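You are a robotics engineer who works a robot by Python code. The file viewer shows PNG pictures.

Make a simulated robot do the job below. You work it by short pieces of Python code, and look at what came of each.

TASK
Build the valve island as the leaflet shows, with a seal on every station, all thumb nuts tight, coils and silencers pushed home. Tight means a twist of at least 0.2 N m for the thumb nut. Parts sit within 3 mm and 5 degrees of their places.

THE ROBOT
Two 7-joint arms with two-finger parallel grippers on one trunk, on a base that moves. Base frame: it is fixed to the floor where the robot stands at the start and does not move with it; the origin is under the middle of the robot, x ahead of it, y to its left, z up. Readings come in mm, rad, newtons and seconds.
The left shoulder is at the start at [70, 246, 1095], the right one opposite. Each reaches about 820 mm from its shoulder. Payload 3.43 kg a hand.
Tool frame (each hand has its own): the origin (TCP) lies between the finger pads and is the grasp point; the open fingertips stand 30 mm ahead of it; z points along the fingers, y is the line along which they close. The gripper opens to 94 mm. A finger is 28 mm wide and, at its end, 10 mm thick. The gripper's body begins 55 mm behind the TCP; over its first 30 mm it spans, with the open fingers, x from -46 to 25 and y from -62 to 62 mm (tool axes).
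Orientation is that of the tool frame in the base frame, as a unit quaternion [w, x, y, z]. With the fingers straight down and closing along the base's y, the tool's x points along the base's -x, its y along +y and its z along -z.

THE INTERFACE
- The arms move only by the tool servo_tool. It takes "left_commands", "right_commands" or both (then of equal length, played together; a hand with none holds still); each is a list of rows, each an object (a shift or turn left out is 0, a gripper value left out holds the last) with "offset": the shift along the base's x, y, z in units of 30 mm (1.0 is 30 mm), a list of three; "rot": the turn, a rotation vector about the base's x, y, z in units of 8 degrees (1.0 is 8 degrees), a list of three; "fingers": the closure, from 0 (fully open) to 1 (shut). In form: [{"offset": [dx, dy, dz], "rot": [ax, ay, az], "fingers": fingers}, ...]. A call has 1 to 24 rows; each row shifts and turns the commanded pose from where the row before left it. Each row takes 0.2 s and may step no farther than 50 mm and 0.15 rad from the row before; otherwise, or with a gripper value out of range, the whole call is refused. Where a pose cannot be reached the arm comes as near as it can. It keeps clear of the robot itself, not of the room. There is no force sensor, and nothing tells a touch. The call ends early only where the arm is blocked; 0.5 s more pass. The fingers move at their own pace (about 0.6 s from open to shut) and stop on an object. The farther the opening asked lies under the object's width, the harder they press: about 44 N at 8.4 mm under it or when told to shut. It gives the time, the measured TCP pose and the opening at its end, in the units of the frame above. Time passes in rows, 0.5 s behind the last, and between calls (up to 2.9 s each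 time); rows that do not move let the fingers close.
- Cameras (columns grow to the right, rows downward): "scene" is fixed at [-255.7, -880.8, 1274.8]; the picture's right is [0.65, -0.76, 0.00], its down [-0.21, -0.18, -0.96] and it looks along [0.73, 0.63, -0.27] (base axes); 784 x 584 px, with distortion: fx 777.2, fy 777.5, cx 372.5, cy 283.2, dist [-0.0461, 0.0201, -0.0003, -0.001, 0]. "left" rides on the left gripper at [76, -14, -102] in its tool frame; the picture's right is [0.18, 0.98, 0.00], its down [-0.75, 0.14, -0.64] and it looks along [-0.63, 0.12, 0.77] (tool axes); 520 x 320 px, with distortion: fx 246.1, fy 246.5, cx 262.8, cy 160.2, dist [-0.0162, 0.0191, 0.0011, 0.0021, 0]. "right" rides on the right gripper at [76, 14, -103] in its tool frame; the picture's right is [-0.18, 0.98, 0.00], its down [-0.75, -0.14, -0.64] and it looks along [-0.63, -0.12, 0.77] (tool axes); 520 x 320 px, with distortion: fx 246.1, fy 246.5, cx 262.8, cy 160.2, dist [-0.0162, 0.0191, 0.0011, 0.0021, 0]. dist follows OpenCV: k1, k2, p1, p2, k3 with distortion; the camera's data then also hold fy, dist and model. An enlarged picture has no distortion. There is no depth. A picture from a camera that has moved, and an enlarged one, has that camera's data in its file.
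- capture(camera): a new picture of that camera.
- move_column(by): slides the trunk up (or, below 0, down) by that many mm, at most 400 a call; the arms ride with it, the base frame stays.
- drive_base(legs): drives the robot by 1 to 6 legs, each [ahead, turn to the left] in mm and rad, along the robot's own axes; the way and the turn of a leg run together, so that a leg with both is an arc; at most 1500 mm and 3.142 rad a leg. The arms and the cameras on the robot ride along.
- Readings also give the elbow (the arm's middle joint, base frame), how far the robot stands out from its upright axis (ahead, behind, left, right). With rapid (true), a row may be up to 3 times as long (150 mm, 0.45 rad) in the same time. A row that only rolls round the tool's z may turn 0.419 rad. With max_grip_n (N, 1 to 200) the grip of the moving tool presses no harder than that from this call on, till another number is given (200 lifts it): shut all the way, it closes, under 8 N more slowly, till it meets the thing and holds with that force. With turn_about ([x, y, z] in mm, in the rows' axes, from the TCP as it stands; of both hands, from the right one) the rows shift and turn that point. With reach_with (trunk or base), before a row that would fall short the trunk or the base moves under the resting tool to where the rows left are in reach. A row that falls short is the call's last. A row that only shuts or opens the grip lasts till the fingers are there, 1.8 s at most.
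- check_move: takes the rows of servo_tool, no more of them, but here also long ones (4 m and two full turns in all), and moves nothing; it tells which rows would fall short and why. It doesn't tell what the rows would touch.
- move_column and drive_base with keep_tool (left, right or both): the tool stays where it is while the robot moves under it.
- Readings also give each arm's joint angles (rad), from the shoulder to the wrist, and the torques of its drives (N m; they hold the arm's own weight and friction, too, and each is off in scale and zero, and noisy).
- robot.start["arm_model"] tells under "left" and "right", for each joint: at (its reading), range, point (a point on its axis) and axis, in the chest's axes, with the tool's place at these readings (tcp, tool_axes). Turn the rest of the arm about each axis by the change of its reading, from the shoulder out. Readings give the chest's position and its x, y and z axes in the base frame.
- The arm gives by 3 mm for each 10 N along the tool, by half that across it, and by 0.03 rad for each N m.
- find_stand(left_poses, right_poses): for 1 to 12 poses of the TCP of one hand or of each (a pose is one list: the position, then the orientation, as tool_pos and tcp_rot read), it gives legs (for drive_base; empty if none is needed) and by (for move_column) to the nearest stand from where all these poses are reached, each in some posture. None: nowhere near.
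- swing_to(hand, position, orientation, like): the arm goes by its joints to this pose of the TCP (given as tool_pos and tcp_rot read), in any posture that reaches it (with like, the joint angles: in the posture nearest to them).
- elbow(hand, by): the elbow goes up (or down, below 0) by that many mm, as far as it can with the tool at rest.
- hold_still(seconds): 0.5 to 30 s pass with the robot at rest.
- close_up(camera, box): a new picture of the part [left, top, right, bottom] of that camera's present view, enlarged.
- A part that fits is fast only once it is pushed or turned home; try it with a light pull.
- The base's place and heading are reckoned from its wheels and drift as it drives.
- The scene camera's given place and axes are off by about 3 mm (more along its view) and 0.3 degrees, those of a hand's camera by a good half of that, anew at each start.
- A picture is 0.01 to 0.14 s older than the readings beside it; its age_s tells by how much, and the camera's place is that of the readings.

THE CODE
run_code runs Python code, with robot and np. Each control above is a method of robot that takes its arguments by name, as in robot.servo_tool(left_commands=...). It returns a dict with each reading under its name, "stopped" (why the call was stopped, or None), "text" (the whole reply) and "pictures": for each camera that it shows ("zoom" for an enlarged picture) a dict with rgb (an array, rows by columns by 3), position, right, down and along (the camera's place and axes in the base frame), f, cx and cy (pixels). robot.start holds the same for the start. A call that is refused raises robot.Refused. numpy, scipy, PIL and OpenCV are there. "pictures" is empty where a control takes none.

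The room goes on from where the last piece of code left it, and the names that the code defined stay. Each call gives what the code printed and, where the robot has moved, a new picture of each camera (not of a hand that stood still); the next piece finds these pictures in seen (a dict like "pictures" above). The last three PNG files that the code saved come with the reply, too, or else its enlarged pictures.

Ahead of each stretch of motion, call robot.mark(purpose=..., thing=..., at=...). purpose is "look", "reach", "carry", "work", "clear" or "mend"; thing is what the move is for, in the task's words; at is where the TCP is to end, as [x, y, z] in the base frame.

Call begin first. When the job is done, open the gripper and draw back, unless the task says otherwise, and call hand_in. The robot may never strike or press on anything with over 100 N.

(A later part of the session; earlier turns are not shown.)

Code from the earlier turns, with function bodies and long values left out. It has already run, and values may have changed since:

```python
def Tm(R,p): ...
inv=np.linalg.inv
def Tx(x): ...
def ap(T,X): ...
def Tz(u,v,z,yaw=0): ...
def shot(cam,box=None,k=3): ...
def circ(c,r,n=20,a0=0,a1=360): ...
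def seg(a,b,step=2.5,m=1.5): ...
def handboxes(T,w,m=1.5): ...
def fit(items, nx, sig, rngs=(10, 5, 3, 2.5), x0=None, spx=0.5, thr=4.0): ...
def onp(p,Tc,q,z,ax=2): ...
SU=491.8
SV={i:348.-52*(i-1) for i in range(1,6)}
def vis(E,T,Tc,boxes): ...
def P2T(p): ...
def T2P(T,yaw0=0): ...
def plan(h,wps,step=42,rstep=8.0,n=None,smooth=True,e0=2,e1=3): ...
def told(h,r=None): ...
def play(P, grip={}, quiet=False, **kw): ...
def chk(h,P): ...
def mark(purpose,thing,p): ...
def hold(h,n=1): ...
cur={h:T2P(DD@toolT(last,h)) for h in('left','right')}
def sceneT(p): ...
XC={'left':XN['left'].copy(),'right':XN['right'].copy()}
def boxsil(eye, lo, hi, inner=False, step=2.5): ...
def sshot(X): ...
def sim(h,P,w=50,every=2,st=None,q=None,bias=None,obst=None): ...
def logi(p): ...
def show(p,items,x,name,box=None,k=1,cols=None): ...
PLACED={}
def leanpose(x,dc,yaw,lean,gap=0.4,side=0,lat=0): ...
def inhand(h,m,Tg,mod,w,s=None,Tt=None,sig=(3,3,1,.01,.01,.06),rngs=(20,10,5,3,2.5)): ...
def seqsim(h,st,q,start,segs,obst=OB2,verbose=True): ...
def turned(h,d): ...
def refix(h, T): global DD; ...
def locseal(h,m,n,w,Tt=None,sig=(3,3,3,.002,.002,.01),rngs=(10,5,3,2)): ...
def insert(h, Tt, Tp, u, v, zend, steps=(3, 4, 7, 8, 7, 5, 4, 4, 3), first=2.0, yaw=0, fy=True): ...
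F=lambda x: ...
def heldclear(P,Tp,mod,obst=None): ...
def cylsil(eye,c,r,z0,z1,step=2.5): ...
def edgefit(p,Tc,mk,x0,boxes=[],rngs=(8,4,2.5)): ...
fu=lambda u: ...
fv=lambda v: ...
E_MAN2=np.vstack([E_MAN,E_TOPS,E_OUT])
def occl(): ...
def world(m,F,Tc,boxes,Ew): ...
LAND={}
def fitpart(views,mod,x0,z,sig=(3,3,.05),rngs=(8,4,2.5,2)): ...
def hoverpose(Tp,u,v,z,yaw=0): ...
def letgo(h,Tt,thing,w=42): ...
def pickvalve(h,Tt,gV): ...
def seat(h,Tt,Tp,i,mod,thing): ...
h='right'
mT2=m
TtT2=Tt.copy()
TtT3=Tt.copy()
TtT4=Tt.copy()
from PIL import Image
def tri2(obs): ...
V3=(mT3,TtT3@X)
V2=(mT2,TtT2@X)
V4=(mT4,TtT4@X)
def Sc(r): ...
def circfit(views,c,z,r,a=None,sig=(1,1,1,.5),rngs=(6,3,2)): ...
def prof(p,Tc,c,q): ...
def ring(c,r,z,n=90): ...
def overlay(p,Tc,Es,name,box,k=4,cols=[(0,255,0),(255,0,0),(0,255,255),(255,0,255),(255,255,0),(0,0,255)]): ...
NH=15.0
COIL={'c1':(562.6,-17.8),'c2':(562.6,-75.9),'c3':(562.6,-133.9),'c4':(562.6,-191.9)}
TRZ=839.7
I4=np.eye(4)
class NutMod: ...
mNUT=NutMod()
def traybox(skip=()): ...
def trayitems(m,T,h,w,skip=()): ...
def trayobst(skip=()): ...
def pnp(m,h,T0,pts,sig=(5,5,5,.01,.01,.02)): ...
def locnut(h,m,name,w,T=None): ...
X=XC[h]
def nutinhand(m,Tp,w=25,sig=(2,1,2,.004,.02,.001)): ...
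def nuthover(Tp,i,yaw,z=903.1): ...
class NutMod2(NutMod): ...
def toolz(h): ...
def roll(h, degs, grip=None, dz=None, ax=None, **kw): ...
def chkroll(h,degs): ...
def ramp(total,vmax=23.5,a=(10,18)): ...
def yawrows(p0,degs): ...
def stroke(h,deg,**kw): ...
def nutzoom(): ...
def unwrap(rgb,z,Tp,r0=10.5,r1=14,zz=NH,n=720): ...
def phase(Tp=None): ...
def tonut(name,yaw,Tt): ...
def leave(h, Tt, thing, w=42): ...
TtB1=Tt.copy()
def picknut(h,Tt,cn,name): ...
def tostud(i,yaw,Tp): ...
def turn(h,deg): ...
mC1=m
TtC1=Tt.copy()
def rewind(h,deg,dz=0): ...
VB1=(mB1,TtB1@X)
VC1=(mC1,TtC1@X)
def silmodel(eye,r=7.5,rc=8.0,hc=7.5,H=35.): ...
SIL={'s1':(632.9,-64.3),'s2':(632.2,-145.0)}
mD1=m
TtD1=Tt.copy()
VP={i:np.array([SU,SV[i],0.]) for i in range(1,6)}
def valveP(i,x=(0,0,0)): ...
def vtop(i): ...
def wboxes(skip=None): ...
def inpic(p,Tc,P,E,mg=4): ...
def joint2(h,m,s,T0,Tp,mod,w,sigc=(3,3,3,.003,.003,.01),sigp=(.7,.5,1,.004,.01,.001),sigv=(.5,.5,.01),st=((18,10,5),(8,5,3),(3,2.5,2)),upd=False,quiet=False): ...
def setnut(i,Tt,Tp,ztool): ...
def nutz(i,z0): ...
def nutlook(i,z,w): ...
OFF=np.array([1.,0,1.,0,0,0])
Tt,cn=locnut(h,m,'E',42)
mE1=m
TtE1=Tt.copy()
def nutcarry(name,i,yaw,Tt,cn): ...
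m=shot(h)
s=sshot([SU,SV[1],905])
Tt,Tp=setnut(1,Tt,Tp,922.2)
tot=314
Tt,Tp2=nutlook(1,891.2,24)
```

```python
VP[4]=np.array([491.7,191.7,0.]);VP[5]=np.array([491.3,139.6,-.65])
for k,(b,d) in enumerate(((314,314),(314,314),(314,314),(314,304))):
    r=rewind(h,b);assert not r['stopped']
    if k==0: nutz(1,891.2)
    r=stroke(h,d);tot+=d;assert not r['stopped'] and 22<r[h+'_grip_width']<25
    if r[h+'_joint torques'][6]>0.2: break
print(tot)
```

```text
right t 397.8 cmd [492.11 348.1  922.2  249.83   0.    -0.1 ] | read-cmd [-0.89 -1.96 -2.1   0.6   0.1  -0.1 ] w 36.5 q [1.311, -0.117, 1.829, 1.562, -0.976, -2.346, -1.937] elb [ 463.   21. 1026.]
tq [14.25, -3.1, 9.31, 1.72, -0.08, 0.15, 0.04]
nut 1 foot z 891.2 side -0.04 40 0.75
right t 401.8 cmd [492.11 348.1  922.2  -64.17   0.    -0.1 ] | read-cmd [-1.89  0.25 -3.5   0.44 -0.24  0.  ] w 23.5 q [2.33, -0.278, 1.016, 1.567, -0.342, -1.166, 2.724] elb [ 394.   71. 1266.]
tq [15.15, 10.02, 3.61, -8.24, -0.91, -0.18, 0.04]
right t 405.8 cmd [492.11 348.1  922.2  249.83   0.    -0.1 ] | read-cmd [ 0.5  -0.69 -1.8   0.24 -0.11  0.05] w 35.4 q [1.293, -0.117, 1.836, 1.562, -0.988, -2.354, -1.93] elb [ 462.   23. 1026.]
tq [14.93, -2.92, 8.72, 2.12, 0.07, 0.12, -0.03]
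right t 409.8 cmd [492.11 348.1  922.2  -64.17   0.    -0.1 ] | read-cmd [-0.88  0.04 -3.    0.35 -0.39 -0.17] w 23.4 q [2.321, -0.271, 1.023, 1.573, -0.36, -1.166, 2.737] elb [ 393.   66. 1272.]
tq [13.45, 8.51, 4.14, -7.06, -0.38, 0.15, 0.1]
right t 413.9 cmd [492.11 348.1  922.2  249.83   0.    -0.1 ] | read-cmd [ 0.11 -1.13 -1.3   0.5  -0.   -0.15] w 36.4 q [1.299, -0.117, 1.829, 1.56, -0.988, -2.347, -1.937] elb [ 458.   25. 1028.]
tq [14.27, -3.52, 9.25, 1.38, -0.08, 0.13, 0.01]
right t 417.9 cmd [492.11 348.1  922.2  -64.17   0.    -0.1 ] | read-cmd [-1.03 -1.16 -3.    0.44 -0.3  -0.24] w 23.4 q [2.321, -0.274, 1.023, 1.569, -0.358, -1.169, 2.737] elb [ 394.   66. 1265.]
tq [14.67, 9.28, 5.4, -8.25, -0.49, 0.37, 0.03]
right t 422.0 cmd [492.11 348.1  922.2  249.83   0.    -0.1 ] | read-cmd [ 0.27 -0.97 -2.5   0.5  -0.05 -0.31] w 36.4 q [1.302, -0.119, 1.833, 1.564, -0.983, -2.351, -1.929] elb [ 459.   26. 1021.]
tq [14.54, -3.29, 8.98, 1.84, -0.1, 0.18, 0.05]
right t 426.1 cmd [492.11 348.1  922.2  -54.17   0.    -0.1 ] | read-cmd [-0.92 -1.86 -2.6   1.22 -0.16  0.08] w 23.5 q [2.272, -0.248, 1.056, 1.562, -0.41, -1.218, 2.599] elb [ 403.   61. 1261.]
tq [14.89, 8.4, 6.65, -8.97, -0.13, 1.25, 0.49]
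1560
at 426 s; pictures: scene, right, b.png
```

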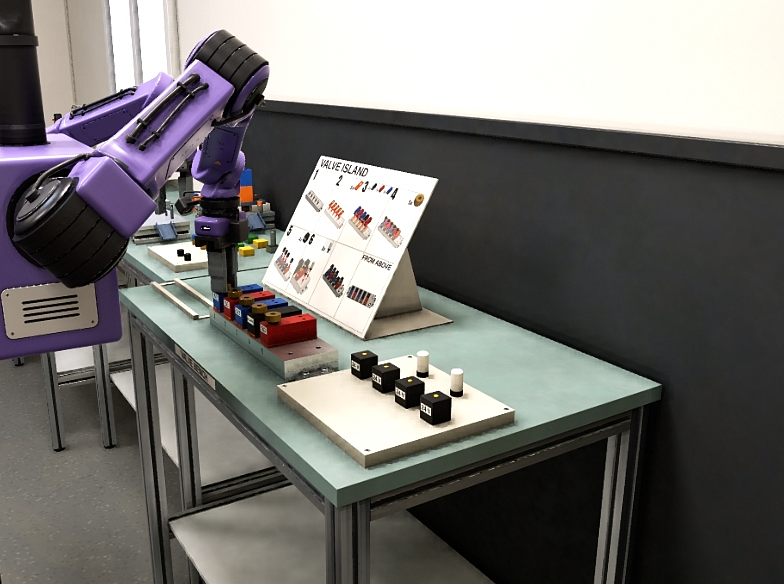

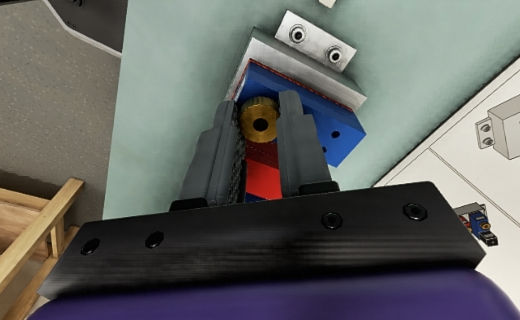

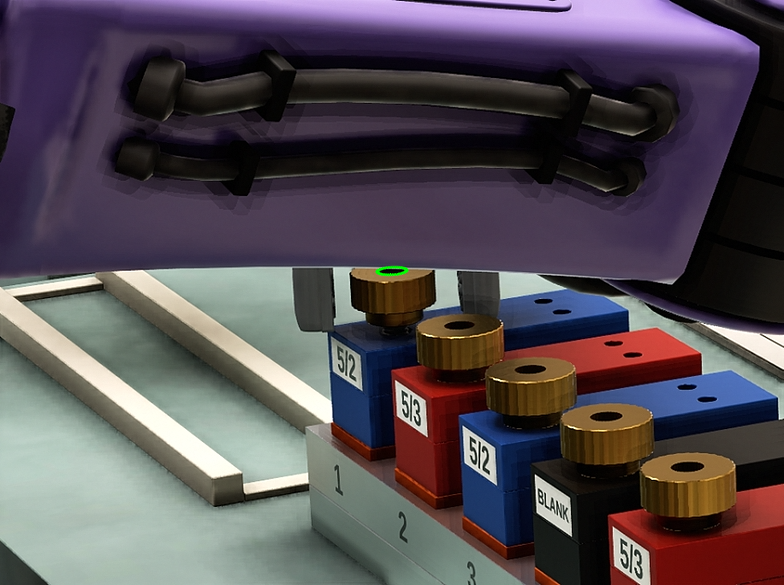

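```python
Tt,Tp2=nutlook(1,887.25,24);VP[4]=np.array([491.7,191.7,0.]);VP[5]=np.array([491.3,139.6,-.65])
TtN1=Tt.copy()
PLACED['n1']=(mNUT,Tz(SU,SV[1],887.3));LAND['n1']=(Tz(SU-.1,SV[1]-.1,887.3),circ([SU-.1,SV[1]-.1,887.25+NH],4.28,24))
VD1=(mD1,TtD1@X);VE1=(mE1,TtE1@X)
sc1=sshot([562,-60,856]);sc2=sshot([562,-160,856]);S1=(sc1,sceneT(sc1));S2=(sc2,sceneT(sc2))
CB=[(Tz(*c,TRZ),(-13,-13,0),(13,13,31)) for c in COIL.values()]
def coilfit(n,views,dims=(14,14,32),free=True):
    c0=COIL[n];P0=Tz(*c0,TRZ);it=[];a,b,H=dims
    for p,Tc,T in views:
        E=boxsil(ap(inv(P0),Tc[:3,3]),(-a,-b,0),(a,b,H),step=2.)
        B=[bx for k,bx in zip(COIL,CB) if k!=n]+(handboxes(T,42,3) if T is not None else [])
        E=vis(inpic(p,Tc,P0,E),P0,Tc,B)
        it.append((logi(p),(lambda x,Tc=Tc: inv(Tc)@Tz(c0[0]+x[0],c0[1]+x[1],TRZ,np.degrees(x[2]))@np.diag([1+x[3]/a,1+x[4]/b,1+x[5]/H,1])),E))
    x,i=fit(it,6,np.array([1,1,.03,1,1,1.] if free else [1,1,.03,.001,.001,.001]),(9,5,3,2.5))
    print(n,np.round([c0[0]+x[0],c0[1]+x[1],np.degrees(x[2]),a+x[3],b+x[4],H+x[5]],2),i['n'],i['of'],i['med'],i['inl']);return it,x
it,x=coilfit('c1',[(*S1,None),(*VD1,TtD1),(*V3,TtT3),(*V2,TtT2)]);show(sc1,it[:1],x,'a.png');show(mD1,it[1:2],x,'b.png',box=(950,150,1300,460),k=2.5)
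coilfit('c2',[(*S1,None),(*VB1,TtB1),(*VE1,TtE1),(*V3,TtT3)]);coilfit('c3',[(*S2,None),(*VE1,TtE1),(*VC1,TtC1)]);_=coilfit('c4',[(*S2,None),(*VC1,TtC1)])
```

```text
tool [492.72 346.66 920.54 -53.23  -0.25  -0.13] vs told [ 1.53  0.42  0.94 -0.27 -0.09 -0.1 ]
in hand [  1.89  -0.41  32.94 179.72  -0.16 127.04] {'n': 401, 'of': 420, 'med': 0.2, 'inl': 0.93, 'sd': array([0.1 , 0.13, 0.1 ])}
valves [[491.91, 347.63, -0.4], [491.77, 295.64, -0.76], [491.42, 243.27, -0.45], [489.12, 191.89, -0.14], [488.95, 139.7, -0.92]]
PART [491.23 348.09 887.61  -0.     0.2   -0.27]
c1 [562.77 -17.48   0.39  14.65  13.27  31.79] 310 316 0.55 0.55
c2 [562.89 -75.69  -0.8   14.33  13.47  31.82] 248 271 0.83 0.59
c3 [ 562.67 -133.79    0.85   14.32   13.38   31.73] 193 227 0.64 0.66
c4 [ 562.25 -191.93   -0.53   14.2    13.82   31.81] 141 147 0.26 0.78
at 426 s; pictures: a.png, b.png
```

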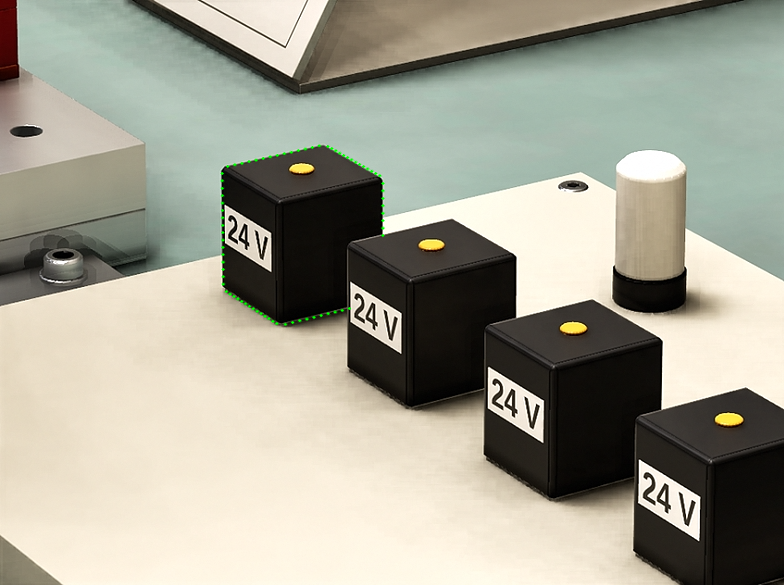

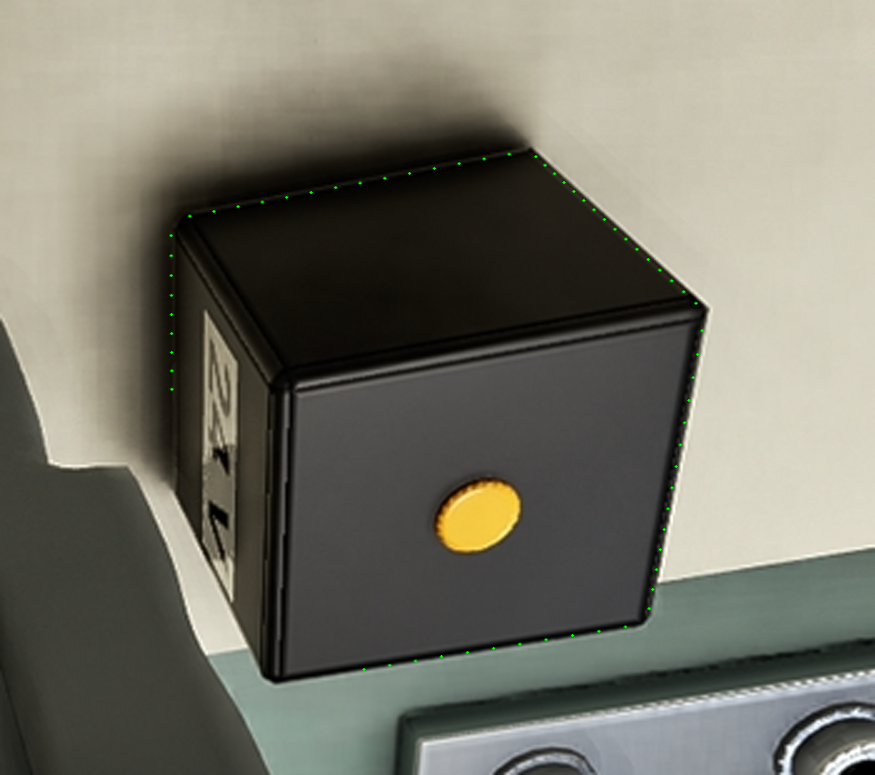

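```python
for q in [(351,281),(401,307),(401,353),(351,328)]: print(np.round(onp(*S1,q,562.7-15.05,0)-[0,-75.8,TRZ],2))
def rboxsil(eye,lo,hi,rho,step=2.):
    lo=np.array(lo,float)+rho;hi=np.array(hi,float)-rho;E=boxsil(eye,lo,hi,step=step).copy()
    n=np.cross(E[:,3:],E[:,:3]-eye);n/=np.linalg.norm(n,axis=1)[:,None];n*=np.sign((n*(E[:,:3]-(lo+hi)/2)).sum(1))[:,None]
    E[:,:3]+=rho*n;return E
def rect3(x,y0,y1,z0,z1,step=2.):
    c=[np.array(p,float) for p in ((x,y0,z0),(x,y1,z0),(x,y1,z1),(x,y0,z1))]
    return np.vstack([seg(c[k],c[(k+1)%4],step,1.) for k in range(4)])
class CoilMod:
    box=((-14.5,-13.5,.3),(14.5,13.5,31.5));rho=1.4;lab=[-15.05,11.3,10.5,21.7];pins=None;dotz=32.7
    def items(s,p,F,Tc,P,boxes):
        eye=ap(inv(P),Tc[:3,3]);out=[(logi(p),rboxsil(eye,(-15,-14,0),(15,14,32),s.rho))]
        E=circ([0,0,s.dotz],2.8,20)
        if eye[0]<-25: E=np.r_[E,rect3(s.lab[0],-s.lab[1],s.lab[1],s.lab[2],s.lab[3])]
        out.append((p,E))
        if s.pins is not None:
            for y in (-7,7):
                e=vis(cylsil(eye,[0,y],s.pins[0],-s.pins[1]+1.5,-.5,1.),I4,Tm(np.eye(3),eye),[(I4,*s.box)])
                if len(e): out.append((p,e))
        out=[(q,inpic(p,Tc,P,e)) for q,e in out]
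        return [(q,F,e) for q,e in ((q,vis(e,P,Tc,boxes) if len(e) else e) for q,e in out) if len(e)]
mCOIL=CoilMod()
def coilfit(n,views,show_=None):
    c0=COIL[n];P0=Tz(*c0,TRZ);it=[];k=[]
    for p,Tc,T in views:
        B=[bx for kk,bx in zip(['c1','c2','c3','c4'],CB) if kk!=n]+(handboxes(T,42,3) if T is not None else [])
        a=mCOIL.items(p,(lambda x,Tc=Tc: inv(Tc)@Tz(c0[0]+x[0],c0[1]+x[1],TRZ+x[3],np.degrees(x[2]))),Tc,P0,B);it+=a;k.append(a)
    x,i=fit(it,4,np.array([1,1,.03,.3]),(7,4,2.5));print(n,np.round([c0[0]+x[0],c0[1]+x[1],np.degrees(x[2]),x[3]],2),i['n'],i['of'],i['med'],i['inl']);return k,x
k,x=coilfit('c1',[(*S1,None),(*VD1,TtD1),(*V3,TtT3),(*V2,TtT2)]);show(sc1,k[0],x,'a.png',box=(200,130,420,340),k=4);show(mT2,k[3],x,'b.png',box=(90,410,320,590),k=4.5)
k,x=coilfit('c2',[(*S1,None),(*VB1,TtB1),(*VE1,TtE1),(*V3,TtT3)]);k,x=coilfit('c3',[(*S2,None),(*VE1,TtE1),(*VC1,TtC1)]);k,x=coilfit('c4',[(*S2,None),(*VC1,TtC1)]);show(mC1,k[1],x,'c.png',box=(160,0,540,230),k=3)
```

```text
[547.65  11.36  23.17]
[547.65 -10.33  24.34]
[547.65 -10.34  13.02]
[547.65  11.41  11.4 ]
c1 [562.82 -17.55   0.72   0.29] 408 456 0.76 0.64
c2 [562.94 -75.59   1.03   0.44] 351 409 0.85 0.55
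c3 [ 562.51 -133.56   -0.88    0.02] 260 310 0.9 0.57
c4 [ 562.44 -191.79   -0.95    0.22] 182 231 0.85 0.58
at 426 s; pictures: a.png, b.png, c.png
```

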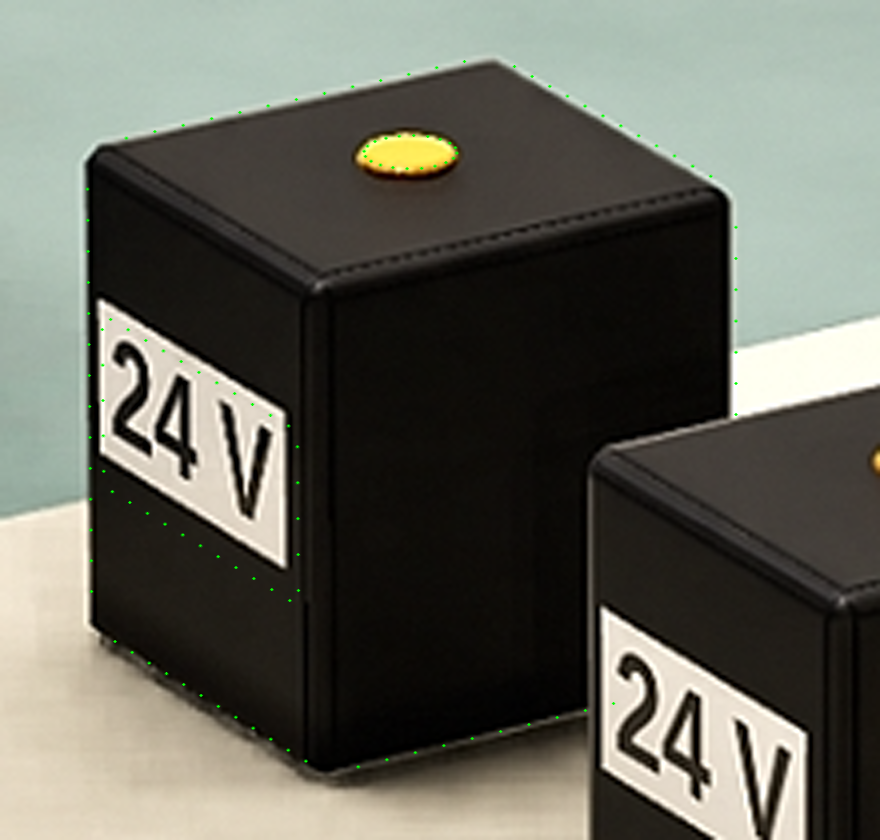

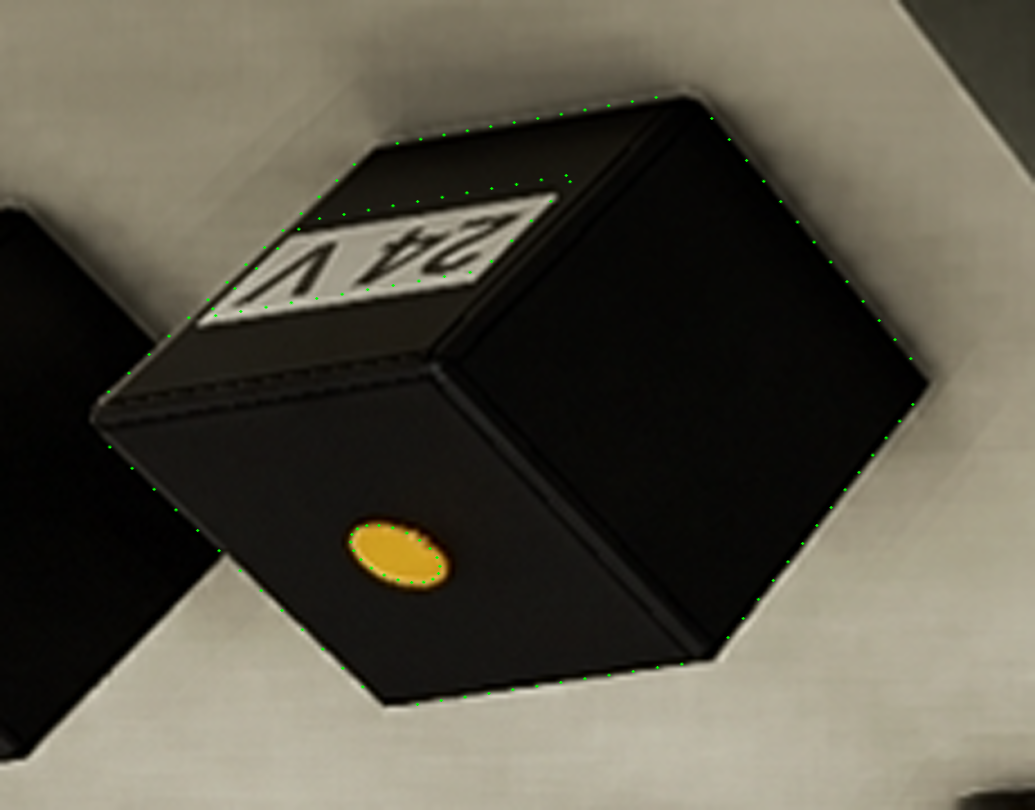

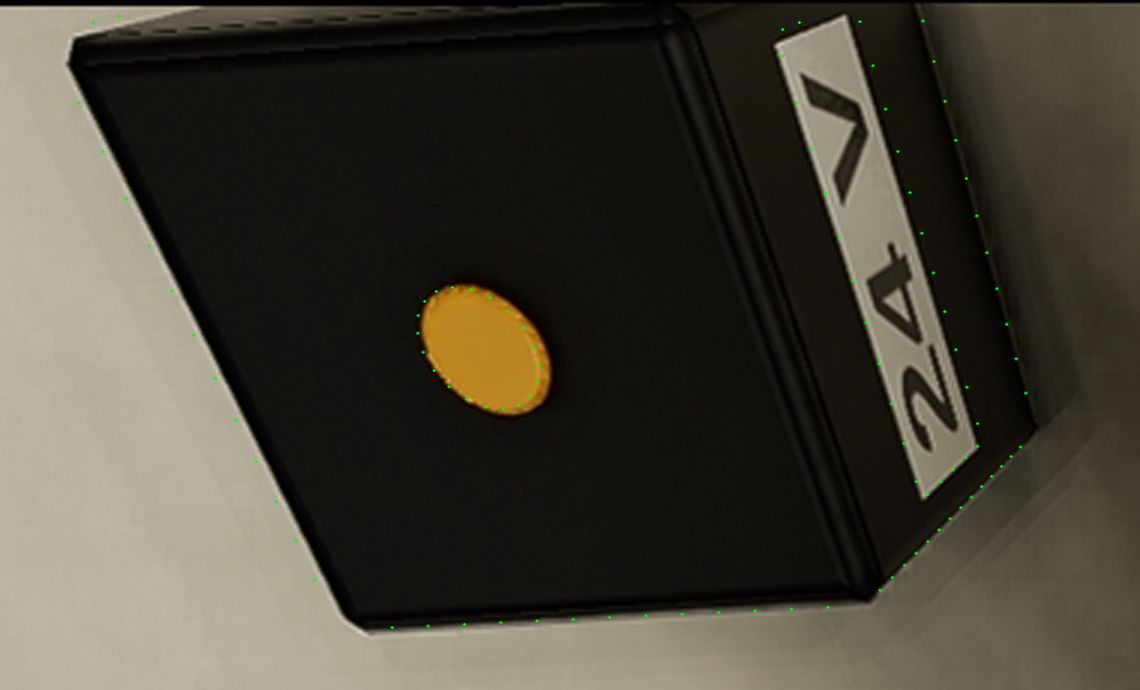

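```python
def calib(n,views):
    c0=COIL[n];P0=Tz(*c0,TRZ);it=[]
    for p,Tc,T in views:
        B=[bx for kk,bx in zip(['c1','c2','c3','c4'],CB) if kk!=n]+(handboxes(T,42,3) if T is not None else [])
        F=(lambda x,Tc=Tc: inv(Tc)@Tz(c0[0]+x[0],c0[1]+x[1],TRZ,np.degrees(x[2])));eye=ap(inv(P0),Tc[:3,3]);v=lambda E,Q=I4: vis(inpic(p,Tc,P0@Q,E),P0@Q,Tc,B)
        it.append((p,(lambda x,F=F:F(x)@np.diag([1+x[3]/15,1+x[4]/14,1+x[5]/32,1])),v(rboxsil(eye,(-15,-14,0),(15,14,32),1.4))))
        it.append((p,(lambda x,F=F:F(x)@Tz(0,0,32.5+x[6])@Sc(1+x[7]/3)),v(circ([0,0,0],3,20),Tz(0,0,32.5))))
        if eye[0]<-25: it.append((p,(lambda x,F=F:F(x)@Tz(-15.05+x[8],0,18+x[9])@np.diag([1,1+x[10]/10.8,1+x[11]/5.4,1])),v(rect3(0,-10.8,10.8,-5.4,5.4,1.5),Tz(-15.05,0,18))))
    it=[a for a in it if len(a[2])]
    x,i=fit(it,12,np.array([1,1,.03,.5,.5,.5,.5,.3,.3,1,.5,.5]),(6,4,2.5));print(n,np.round(np.r_[c0,0,15,14,32,32.5,3,-15.05,18,10.8,5.4]+x*np.r_[1,1,57.3,[1]*9],2),i['n'],i['of'],i['med'],i['inl'])
calib('c1',[(*S1,None),(*VD1,TtD1),(*V3,TtT3),(*V2,TtT2),(*V4,TtT4)]);calib('c2',[(*S1,None),(*VB1,TtB1),(*VE1,TtE1),(*V3,TtT3),(*V4,TtT4)]);calib('c3',[(*S2,None),(*VE1,TtE1),(*VC1,TtC1)]);calib('c4',[(*S2,None),(*VC1,TtC1)])
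```

```text
c1 [562.94 -17.56   0.41  15.1   13.76  32.32  33.05   3.   -15.11  18.    11.28   5.18] 611 626 0.45 0.76
c2 [562.81 -75.82  -0.31  14.75  13.83  32.46  33.18   2.95 -15.02  17.83  10.89   5.04] 510 531 0.71 0.58
c3 [ 562.62 -133.72    0.14   14.82   13.87   32.22   32.94    3.01  -15.4    18.3    10.96    5.03] 320 324 0.38 0.64
c4 [ 562.09 -191.71   -0.39   14.78   13.84   32.36   32.97    2.97  -15.34   18.68   10.95    5.02] 250 253 0.25 0.72
at 426 s; pictures: none, as the robot has not moved
```

```python
CZ=TRZ+.3
class CoilMod:
    box=((-14.5,-13.5,.3),(14.5,13.5,31.5));rho=1.4;lab=[-15.1,11.0,12.75,22.85];pins=None;dotz=32.7
    def items(s,p,F,Tc,P,boxes):
        eye=ap(inv(P),Tc[:3,3]);E=np.r_[rboxsil(eye,(-14.9,-13.85,0),(14.9,13.85,32),s.rho),circ([0,0,s.dotz],3.,20)]
        if eye[0]<-25: E=np.r_[E,rect3(s.lab[0],-s.lab[1],s.lab[1],s.lab[2],s.lab[3],1.5)]
        if s.pins is not None:
            for y in (-7,7):
                e=vis(cylsil(eye,[0,y],s.pins[0],-s.pins[1]+1.5,-.5,1.),I4,Tm(np.eye(3),eye),[(I4,*s.box)])
                if len(e): E=np.r_[E,e]
        E=inpic(p,Tc,P,E)
        if len(E): E=vis(E,P,Tc,boxes)
        return [(p,F,E)] if len(E) else []
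mCOIL=CoilMod()
COIL={'c1':(562.8,-17.6),'c2':(562.7,-75.8),'c3':(562.6,-133.7),'c4':(562.2,-191.7)}
E_TRAY=np.r_[seg(np.array([438.2,15.6,TRZ]),np.array([660,15.6,TRZ]),6),seg(np.array([438.2,15.6,TRZ]),np.array([438.4,-223.4,TRZ]),6),seg(np.array([438.4,-223.4,TRZ]),np.array([660,-223.4,TRZ]),6),circ([445.5,7.5,840.1],3.7,16),circ([445.8,-216,840.1],3.7,16)]
def trayitems(m,T,h,w,skip=()):
    X=XC[h];Tc=T@X;hb=handboxes(T,w,2.5);F=lambda P:(lambda x: inv(T@Tx(x[:6])@X)@P);it=[]
    for n,c in COIL.items():
        P=Tz(*c,CZ);it+=mCOIL.items(m,F(P),Tc,P,hb+traybox([n]))
    for n,c in SIL.items():
        P=Tz(*c,CZ)
        if 'mSIL' in globals(): it+=mSIL.items(m,F(P),Tc,P,hb+traybox([n]))
    E=inpic(m,Tc,I4,np.r_[E_TRAY,E_MAN2])
    if len(E): E=vis(E,I4,Tc,hb+traybox()+wboxes())
    if len(E): it.append((m,F(I4),E))
    return it
def loccoil(h,m,name,w):
    X=XC[h];T=locnut(h,m,'x',w)
    P=Tz(*COIL[name],CZ);it2=mCOIL.items(m,lambda x: inv(T@X)@P@Tz(x[0],x[1],0,np.degrees(x[2])),T@X,P,handboxes(T,w,2.5)+traybox([name]))
    y,i=fit(it2,3,np.array([2.,2.,.03]),(7,4,2.5));c=np.r_[np.array(COIL[name])+y[:2],np.degrees(y[2])];print('coil',np.round(c,2),i);return T,c
CG=12.
def tocoil(name,c,lift=17):
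    gC=np.r_[COIL[name],CZ+CG+30,0,0,0];d=gC[:2]-c[:2];d/=np.linalg.norm(d);dy=-c[3]
    wps=[c+[0,0,lift,.07*dy,0,0],c+[*(d*8),lift+15,.2*dy,0,0],np.r_[(c[:2]+gC[:2])/2,max(957,c[2]+lift+8),c[3]+dy*.65,0,0],gC+[*(-d*12),52,0,0,0],gC+[0,0,27,0,0,0]]
    return gC,wps
c=T2P(TtN1,cur[h][3]);gC,wps=tocoil('c1',c)
sv=cur[h].copy();cur[h]=c.copy();P=plan(h,wps,rstep=8.4);print(np.round(P,1));sim(h,np.r_[P,[gC]],42,every=2,obst=trayobst(['c1']));chk(h,P);cur[h]=sv
leave(h,TtN1,'thumb nut')
P=plan(h,wps,rstep=8.4)
mark('reach','coil',gC)
r=play({h:P})
m=shot(h);Tt,cc=loccoil(h,m,'c1',42)
```

```text
[[492.7 346.7 937.7 -49.4  -0.2  -0.1]
 [494.6 337.  952.8 -41.7  -0.2  -0.1]
 [500.8 304.7 955.  -34.5  -0.2  -0.1]
 [508.1 266.8 956.1 -29.6  -0.1  -0.1]
 [515.4 229.  956.6 -25.5  -0.1  -0. ]
 [522.6 191.1 956.9 -21.6  -0.   -0. ]
 [529.9 153.3 956.9 -17.2   0.    0. ]
 [537.2 115.5 955.5 -12.4   0.    0. ]
 [544.5  77.7 952.5  -7.7   0.    0. ]
 [551.7  40.3 947.3  -3.3   0.    0. ]
 [558.7   3.6 938.1  -0.3   0.    0. ]
 [562.  -13.5 921.1   0.    0.    0. ]
 [562.8 -17.6 909.    0.    0.    0. ]]
0 [493. 347. 938. -49.  -0.  -0.] [ 2.3  -0.23  1.08  1.56 -0.38 -1.26  2.54] 0.0 elb [ 401.   55. 1268.] [(4.6, 'fingers', 'studs'), (19.6, 'fingers', 'valves')]
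2 [501. 305. 955. -34.  -0.  -0.] [ 2.35 -0.09  1.06  1.68 -0.39 -1.26  2.24] 0.0 elb [ 398.   17. 1285.] [(21.9, 'fingers', 'studs'), (36.9, 'fingers', 'valves')]
4 [515. 229. 957. -26.  -0.  -0.] [ 2.4   0.11  0.97  1.85 -0.44 -1.22  1.98] 0.0 elb [ 389.  -43. 1299.] [(23.6, 'fingers', 'studs'), (38.6, 'fingers', 'valves')]
6 [530. 153. 957. -17.   0.   0.] [ 2.46  0.3   0.84  1.97 -0.48 -1.2   1.71] 0.0 elb [ 372.  -98. 1303.] [(24.0, 'fingers', 'studs'), (38.9, 'fingers', 'valves')]
8 [544.  78. 953.  -8.   0.   0.] [ 2.52  0.47  0.69  2.03 -0.54 -1.21  1.4 ] 0.0 elb [ 350. -148. 1299.] [(35.8, 'fingers', 'valves'), (39.3, 'fingers', 'studs')]
10 [559.   4. 938.  -0.   0.   0.] [ 2.56  0.61  0.53  2.04 -0.61 -1.21  1.12] 0.0 elb [ 332. -187. 1286.] []
12 [563. -18. 909.   0.   0.   0.] [ 2.51  0.64  0.47  2.03 -0.69 -1.14  1.06] 0.0 elb [ 337. -195. 1274.] [(14.6, 'fingers', 'c2'), (39.0, 'fingers', 'tray')]
13 [563. -18. 882.   0.   0.   0.] [ 2.44  0.63  0.46  2.03 -0.76 -1.07  1.07] 0.0 elb [ 350. -192. 1264.] [(12.0, 'fingers', 'tray'), (12.4, 'fingers', 'c2')]
right 13 every row is in reach
right t 430.0 cmd [562.8 -17.6 909.    0.    0.    0. ] | read-cmd [-0.48 -0.86 -1.2   0.41 -0.49 -0.16] w 42.3 q [2.157, 0.939, 0.915, 2.023, -0.876, -1.529, 1.333] elb [ 338. -252. 1186.]
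tool [562.58 -18.41 909.82   0.13  -0.58  -0.29] d [-0.22 -0.81  0.82  0.13 -0.58 -0.29] {'n': 526, 'of': 554, 'med': 0.36, 'inl': 0.93, 'sd': array([0.05, 0.02, 0.03, 0.  , 0.  , 0.  ])}
coil [562.83 -17.61  -0.16] {'n': 138, 'of': 138, 'med': 0.21, 'inl': 0.99, 'sd': array([0.02, 0.02, 0.  ])}
at 430 s; pictures: scene, right, a.png
```

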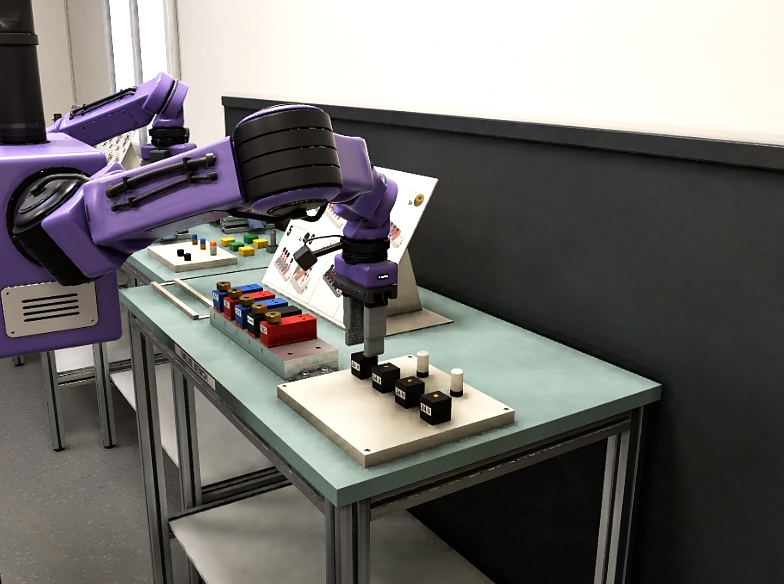

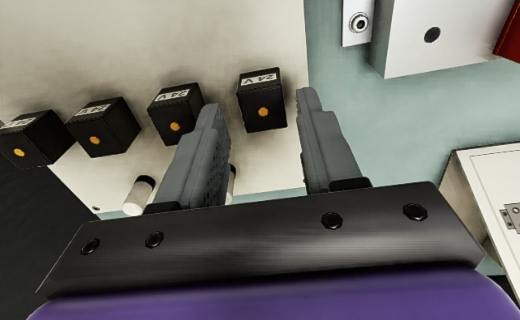

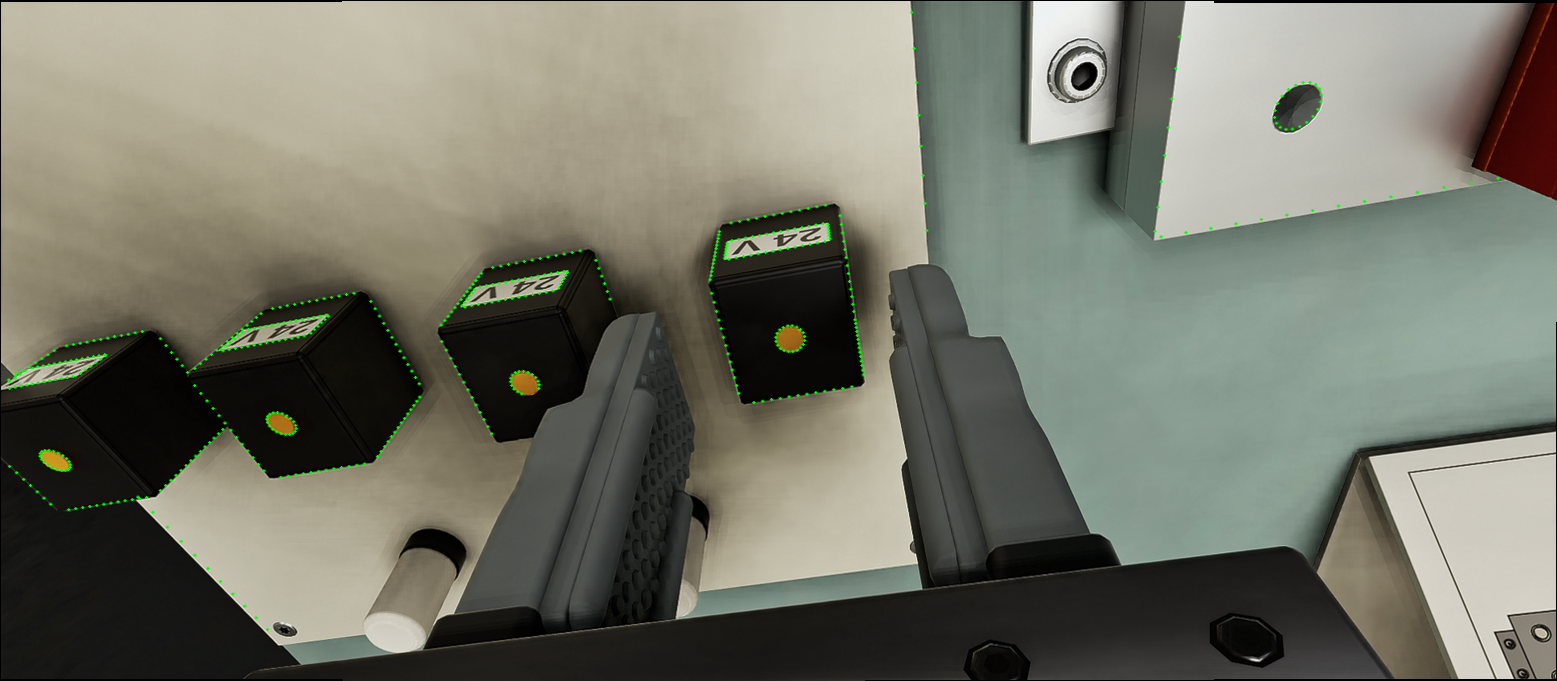

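```python
def pickcoil(h,Tt,cc,name):
    cur[h]=T2P(Tt,cur[h][3]);g=cur[h].copy();g[2]=CZ+CG+30
    g[:2]+=cc[:2]-ap(Tt,[0,-.3,22])[:2]
    if abs(cc[2]-g[3])>.8: g[3]=cc[2]
    play({h:np.array([g+[0,0,17,0,0,0],g+[0,0,6,0,0,0],g])},quiet=True)
    r=play({h:hold(h)},grip={h:{0:0}});assert 25<r[h+'_grip_width']<30 and not r['stopped'];COIL.pop(name);return g
def holes(i): 
    P=valveP(i);return np.r_[ap(P,[50,0,30]),VP[i][2]]
def tovalve(i,Tp,zf):
    t=holes(i);hp=hoverpose(Tp,t[0],t[1],zf,t[3]);g=cur[h].copy();d=hp[:2]-g[:2];d/=np.linalg.norm(d)
    wps=[g+[0,0,12,0,0,0],g+[0,0,34,0,0,0],g+[*(d*12),70,0,0,0],np.r_[(g[:2]+hp[:2])/2,hp[2]+18,0,0,0],hp+[*(-d*10),12,0,0,0],hp]
    P=plan(h,wps);return hp,P
g=pickcoil(h,Tt,cc,'c1')
Tp=Tm(np.diag([-1.,1,-1]),[0,-.3,CG+30])
hp,P=tovalve(1,Tp,887.4+24)
P=np.r_[[g+[0,0,8,0,0,0],g+[0,0,24,0,0,0]],P[P[:,2]>g[2]+35]];print(np.round(P,1));sim(h,P,28,every=3,obst=trayobst());chk(h,P)
```

```text
right t 431.7 cmd [563.05 -17.42 882.     0.13  -0.58  -0.29] | read-cmd [-0.45  1.46 -1.6   0.28  0.22  0.22] w 26.9 q [2.107, 0.922, 0.888, 2.023, -0.953, -1.454, 1.325] elb [ 346. -251. 1178.]
[[563.1 -17.4 890.    0.1  -0.6  -0.3]
 [563.1 -17.4 906.    0.1  -0.6  -0.3]
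 [562.7 -11.3 943.2   0.1  -0.6  -0.3]
 [560.7  23.8 960.9   0.1  -0.5  -0.2]
 [558.3  64.7 966.6   0.1  -0.3  -0.1]
 [555.9 105.9 969.7   0.1  -0.1  -0.1]
 [553.5 147.2 971.2   0.   -0.   -0. ]
 [551.1 188.5 971.3  -0.    0.    0. ]
 [548.7 229.8 970.9  -0.1   0.    0. ]
 [546.3 271.1 969.9  -0.3   0.    0. ]
 [544.  312.3 967.8  -0.4   0.    0. ]
 [542.4 339.6 964.6  -0.4   0.    0. ]
 [541.9 347.6 953.4  -0.4   0.    0. ]]
0 [563. -17. 890.   0.  -1.  -0.] [ 2.12  0.92  0.89  2.02 -0.92 -1.48  1.33] 0.0 elb [ 346. -251. 1182.] [(19.7, 'fingers', 'tray'), (20.5, 'fingers', 'c2')]
3 [561.  24. 961.   0.  -0.  -0.] [ 2.24  0.82  0.98  2.   -0.71 -1.6   1.43] 0.0 elb [ 351. -230. 1216.] []
6 [554. 147. 971.   0.  -0.  -0.] [ 2.17  0.47  1.13  1.88 -0.64 -1.55  1.64] 0.0 elb [ 406. -145. 1238.] []
9 [546. 271. 970.  -0.   0.   0.] [ 2.1   0.1   1.23  1.61 -0.58 -1.55  1.77] 0.0 elb [ 437.  -38. 1234.] []
12 [542. 348. 953.  -0.   0.   0.] [ 2.03 -0.16  1.25  1.37 -0.56 -1.57  1.8 ] 0.0 elb [ 440.   35. 1213.] [(30.6, 'fingers', 'studs'), (35.4, 'fingers', 'valves')]
right 13 every row is in reach
at 432 s; pictures: scene, right
```

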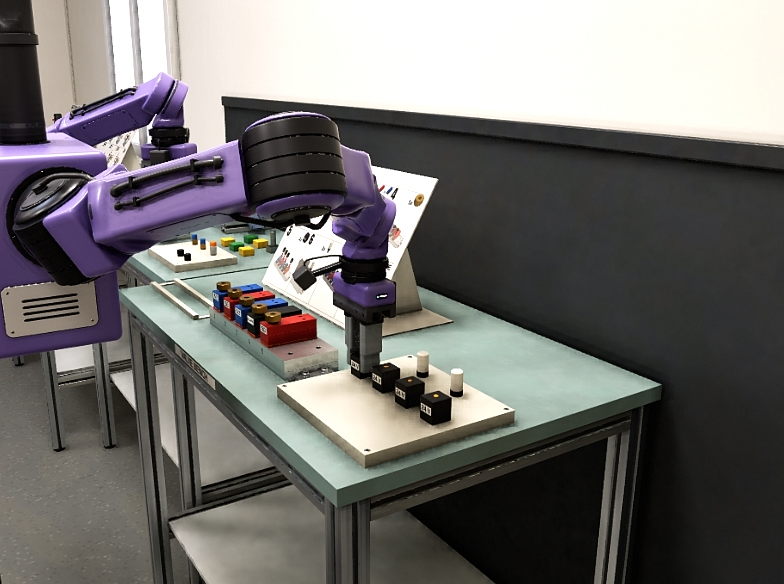

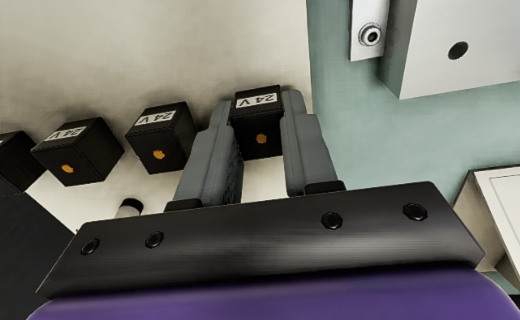

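```python
mark('carry','coil',hp-[0,0,24,0,0,0])
r=play({h:P});print(r[h+'_joint torques'])
m=shot(h);s=sshot([542,SV[1],905])
Tt,Tp=joint2(h,m,s,P2T(told(h)+OFF),Tp,mCOIL,27,sigp=(1,.5,1,.004,.015,.004),sigv=(.25,.25,.005))
Image.fromarray(s['rgb']).save('c.png')
```

```text
right t 434.9 cmd [541.91 347.58 953.4   -0.4    0.     0.  ] | read-cmd [-0.06  2.32 -2.6   0.25  0.11 -0.02] w 26.9 q [2.086, -0.182, 1.192, 1.367, -0.515, -1.506, 1.752] elb [ 436.   45. 1224.]
[14.84, 5.26, 7.24, -5.42, 0.06, 0.1, -0.05]
tool [542.51 349.81 951.68  -0.32   0.15   0.11] vs told [ 0.67 -0.08  0.88 -0.17  0.03  0.12]
in hand [  -1.27   -0.42   41.7   179.87    0.35 -179.84] {'n': 858, 'of': 866, 'med': 0.21, 'inl': 0.91, 'sd': array([0.04, 0.03, 0.06])}
valves [[491.85, 347.61, -0.16], [491.86, 295.44, -0.27], [491.65, 243.71, -0.62], [491.52, 192.07, -0.09], [491.36, 139.93, -0.89]]
PART [543.88 349.31 909.98  -0.24  -0.5   -0.49]
at 435 s; pictures: scene, right, a.png, b.png, c.png
```

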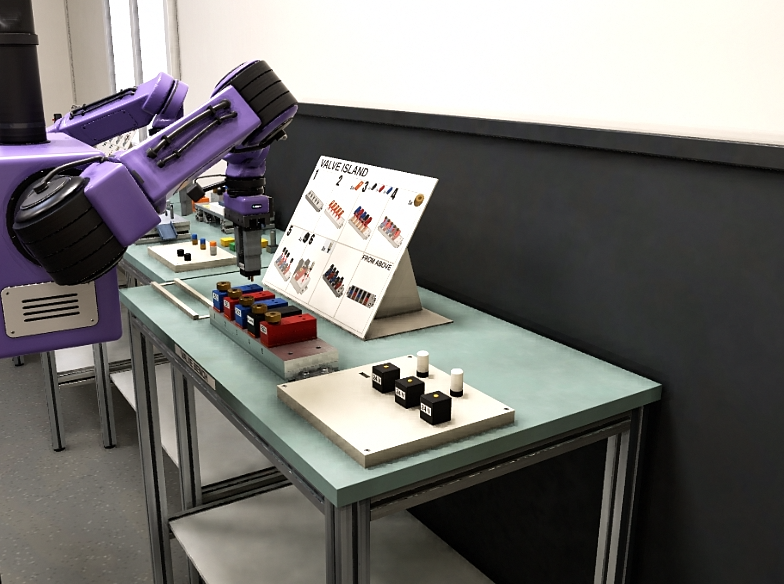

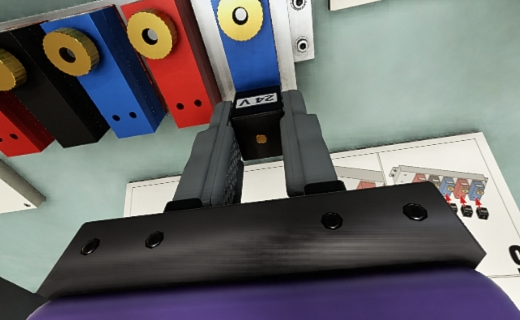

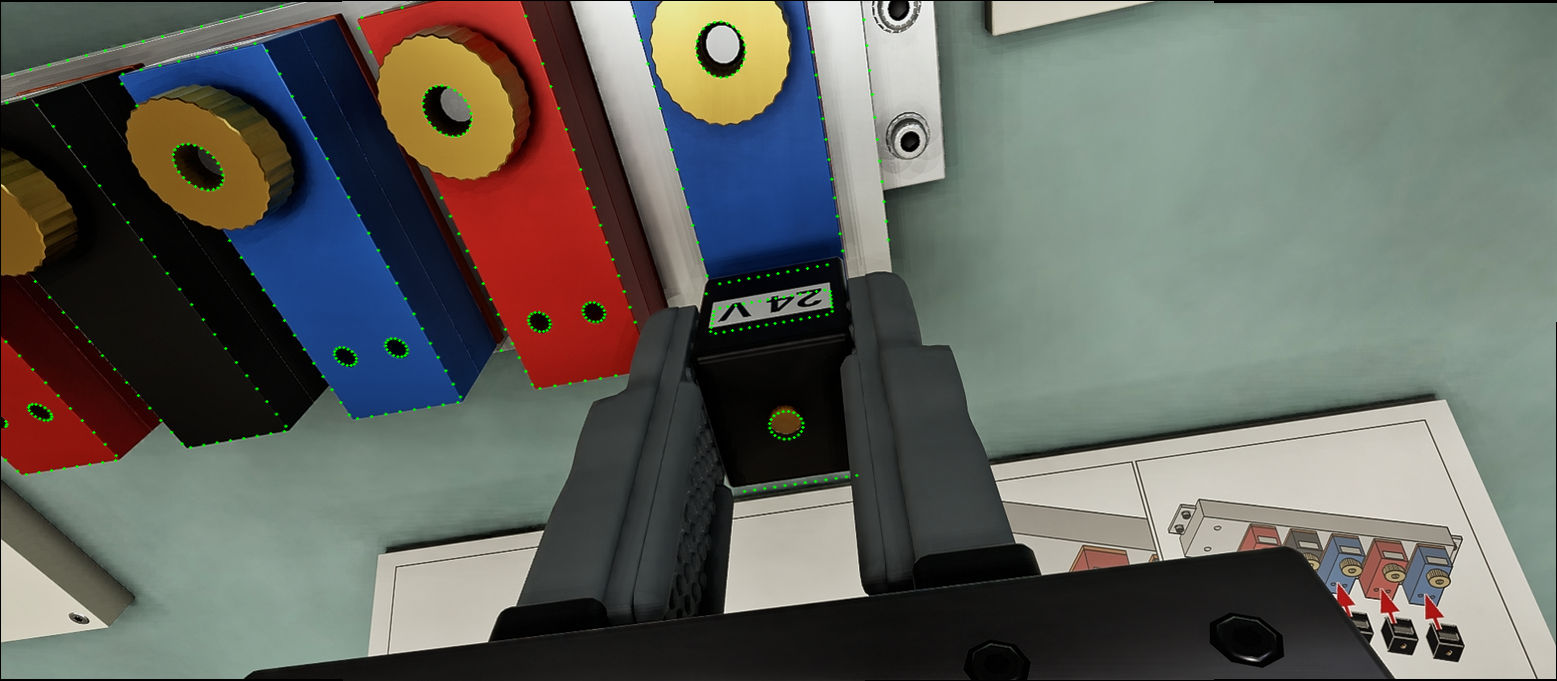

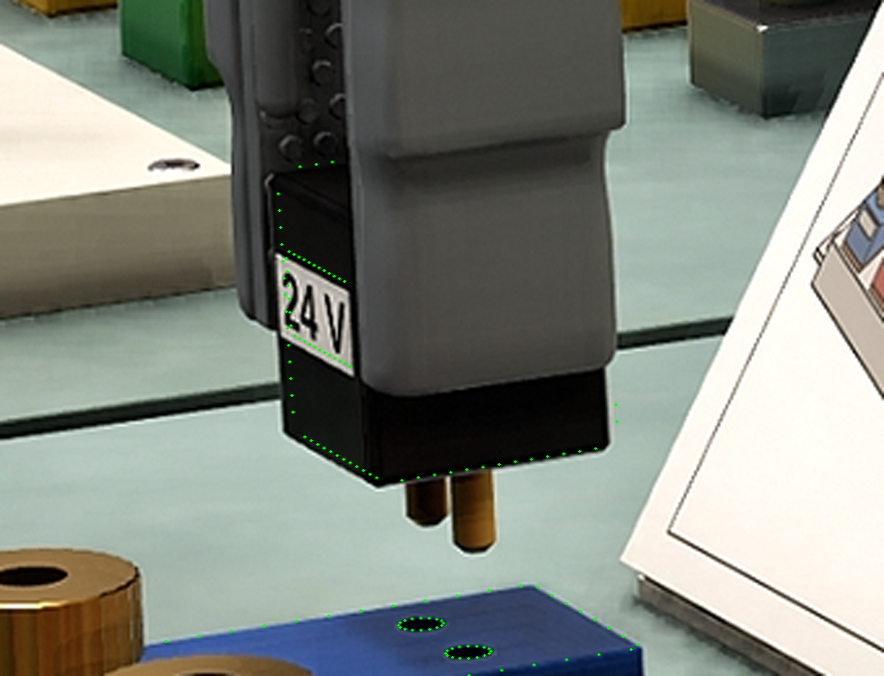

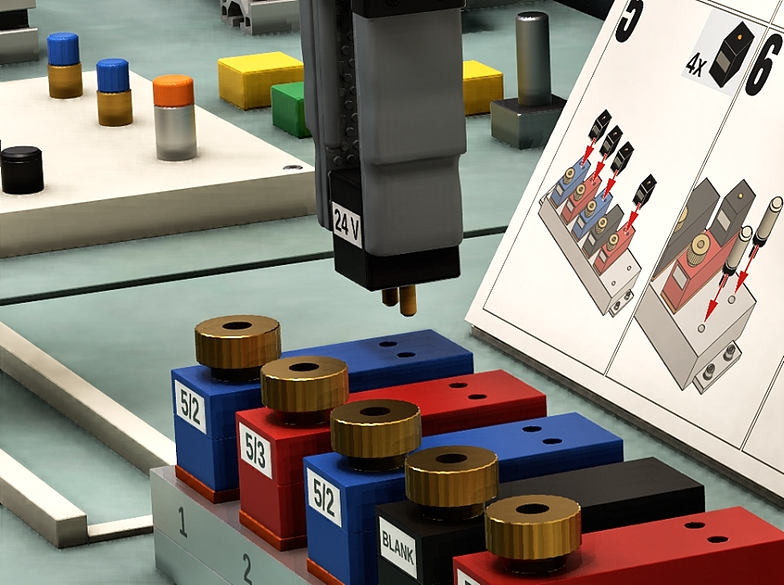

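```python
class NoMod:
    def __init__(s,mod): s.box=mod.box
    def items(s,*a): return []
def partfit(h,m,s,T,Tp,mod,w,sigp,starts,rg=(6,4,2.5)):
    X=XC[h];Ts=sceneT(s);hb=handboxes(T,w,1.);wb=wboxes();res=[]
    for d in starts:
        T0=Tm(np.eye(3),d)@Tp;P=T@T0
        it=mod.items(m,lambda x:inv(X)@T0@Tx(x),T@X,P,hb+wb)+mod.items(s,lambda x:inv(Ts)@T@T0@Tx(x),Ts,P,hb+wb)
        x,i=fit(it,6,np.array(sigp),rg);res.append((i['n']*i['inl']/i['of']-.1*i['med'],T0@Tx(x),i))
    res.sort(key=lambda a:-a[0]);print('starts',[(round(a[0],2),*np.round(a[1][:3,3],1).tolist()) for a in res[:4]]);return res[0][1]
def joint3(h,m,s,T0,Tp,mod,w,sigp=(1,.5,1,.004,.015,.004),sigv=(.25,.25,.005),starts=None,upd=False):
    T,_=joint2(h,m,s,T0,Tp,NoMod(mod),w,sigp=[1e-3]*6,sigv=sigv,quiet=True)
    Tp=partfit(h,m,s,T,Tp,mod,w,sigp,starts or [(a,0,b) for a in (-1,0,1) for b in (-1.2,0,1.2)])
    return joint2(h,m,s,T,Tp,mod,w,sigc=(1,1,1,.002,.002,.004),sigp=sigp,sigv=sigv,st=((3,2.5),(2.5,2),(2.5,2)),upd=upd)
mCOIL.pins=(2.3,11.5)
Tp0=Tm(np.diag([-1.,1,-1]),[0,-.35,41.7])
Tt,Tp=joint3(h,m,s,Tt,Tp0,mCOIL,27)
P=Tt@Tp;Ts=sceneT(s)
for y in (-7,7):
    E=cylsil(ap(inv(P),Ts[:3,3])-[0,y,0],[0,0],2.3,-9.5,-4.5,.5);E[:,:2]/=2.3
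    e=Ts[:3,3]-P[:3,3];n=np.array([e[1],-e[0]])/np.hypot(*e[:2])
    x,i=fit([(s,lambda x: inv(Ts)@P@Tz(n[0]*x[0],y+n[1]*x[0],0)@Sc(2.3+x[1]),E)],2,np.array([1,.5]),(5,3,2));print(y,np.round(x,2),i)
overlay(s,Ts,[np.c_[ap(P,circ([0,-7,-12],1.5,24)[:,:3])],np.c_[ap(P,circ([0,7,-12],1.5,24)[:,:3])],np.c_[ap(P,circ([0,-7,-11],2.3,24)[:,:3])]],'c.png',(365,270,435,365),10)
```

```text
starts [(0.88, -1.3, -0.4, 41.8), (0.87, -1.3, -0.5, 41.8), (0.87, -1.3, -0.4, 41.8), (0.87, -1.3, -0.5, 41.8)]
tool [542.52 349.81 951.69  -0.32   0.14   0.1 ] vs told [ 0.67 -0.09  0.89 -0.17  0.03  0.12]
in hand [  -1.29   -0.43   41.72  179.85    0.39 -179.89] {'n': 884, 'of': 889, 'med': 0.21, 'inl': 0.92, 'sd': array([0.04, 0.03, 0.05])}
valves [[491.85, 347.61, -0.16], [491.86, 295.44, -0.27], [491.64, 243.71, -0.62], [491.5, 192.07, -0.09], [491.36, 139.93, -0.89]]
PART [543.91 349.29 909.98  -0.26  -0.53  -0.43]
-7 [-0.04  0.1 ] {'n': 20, 'of': 20, 'med': 0.11, 'inl': 1.0, 'sd': array([0.04, 0.04])}
7 [-0.3   0.34] {'n': 18, 'of': 20, 'med': 0.06, 'inl': 0.94, 'sd': array([0.04, 0.04])}
at 435 s; pictures: a.png, b.png, c.png
```

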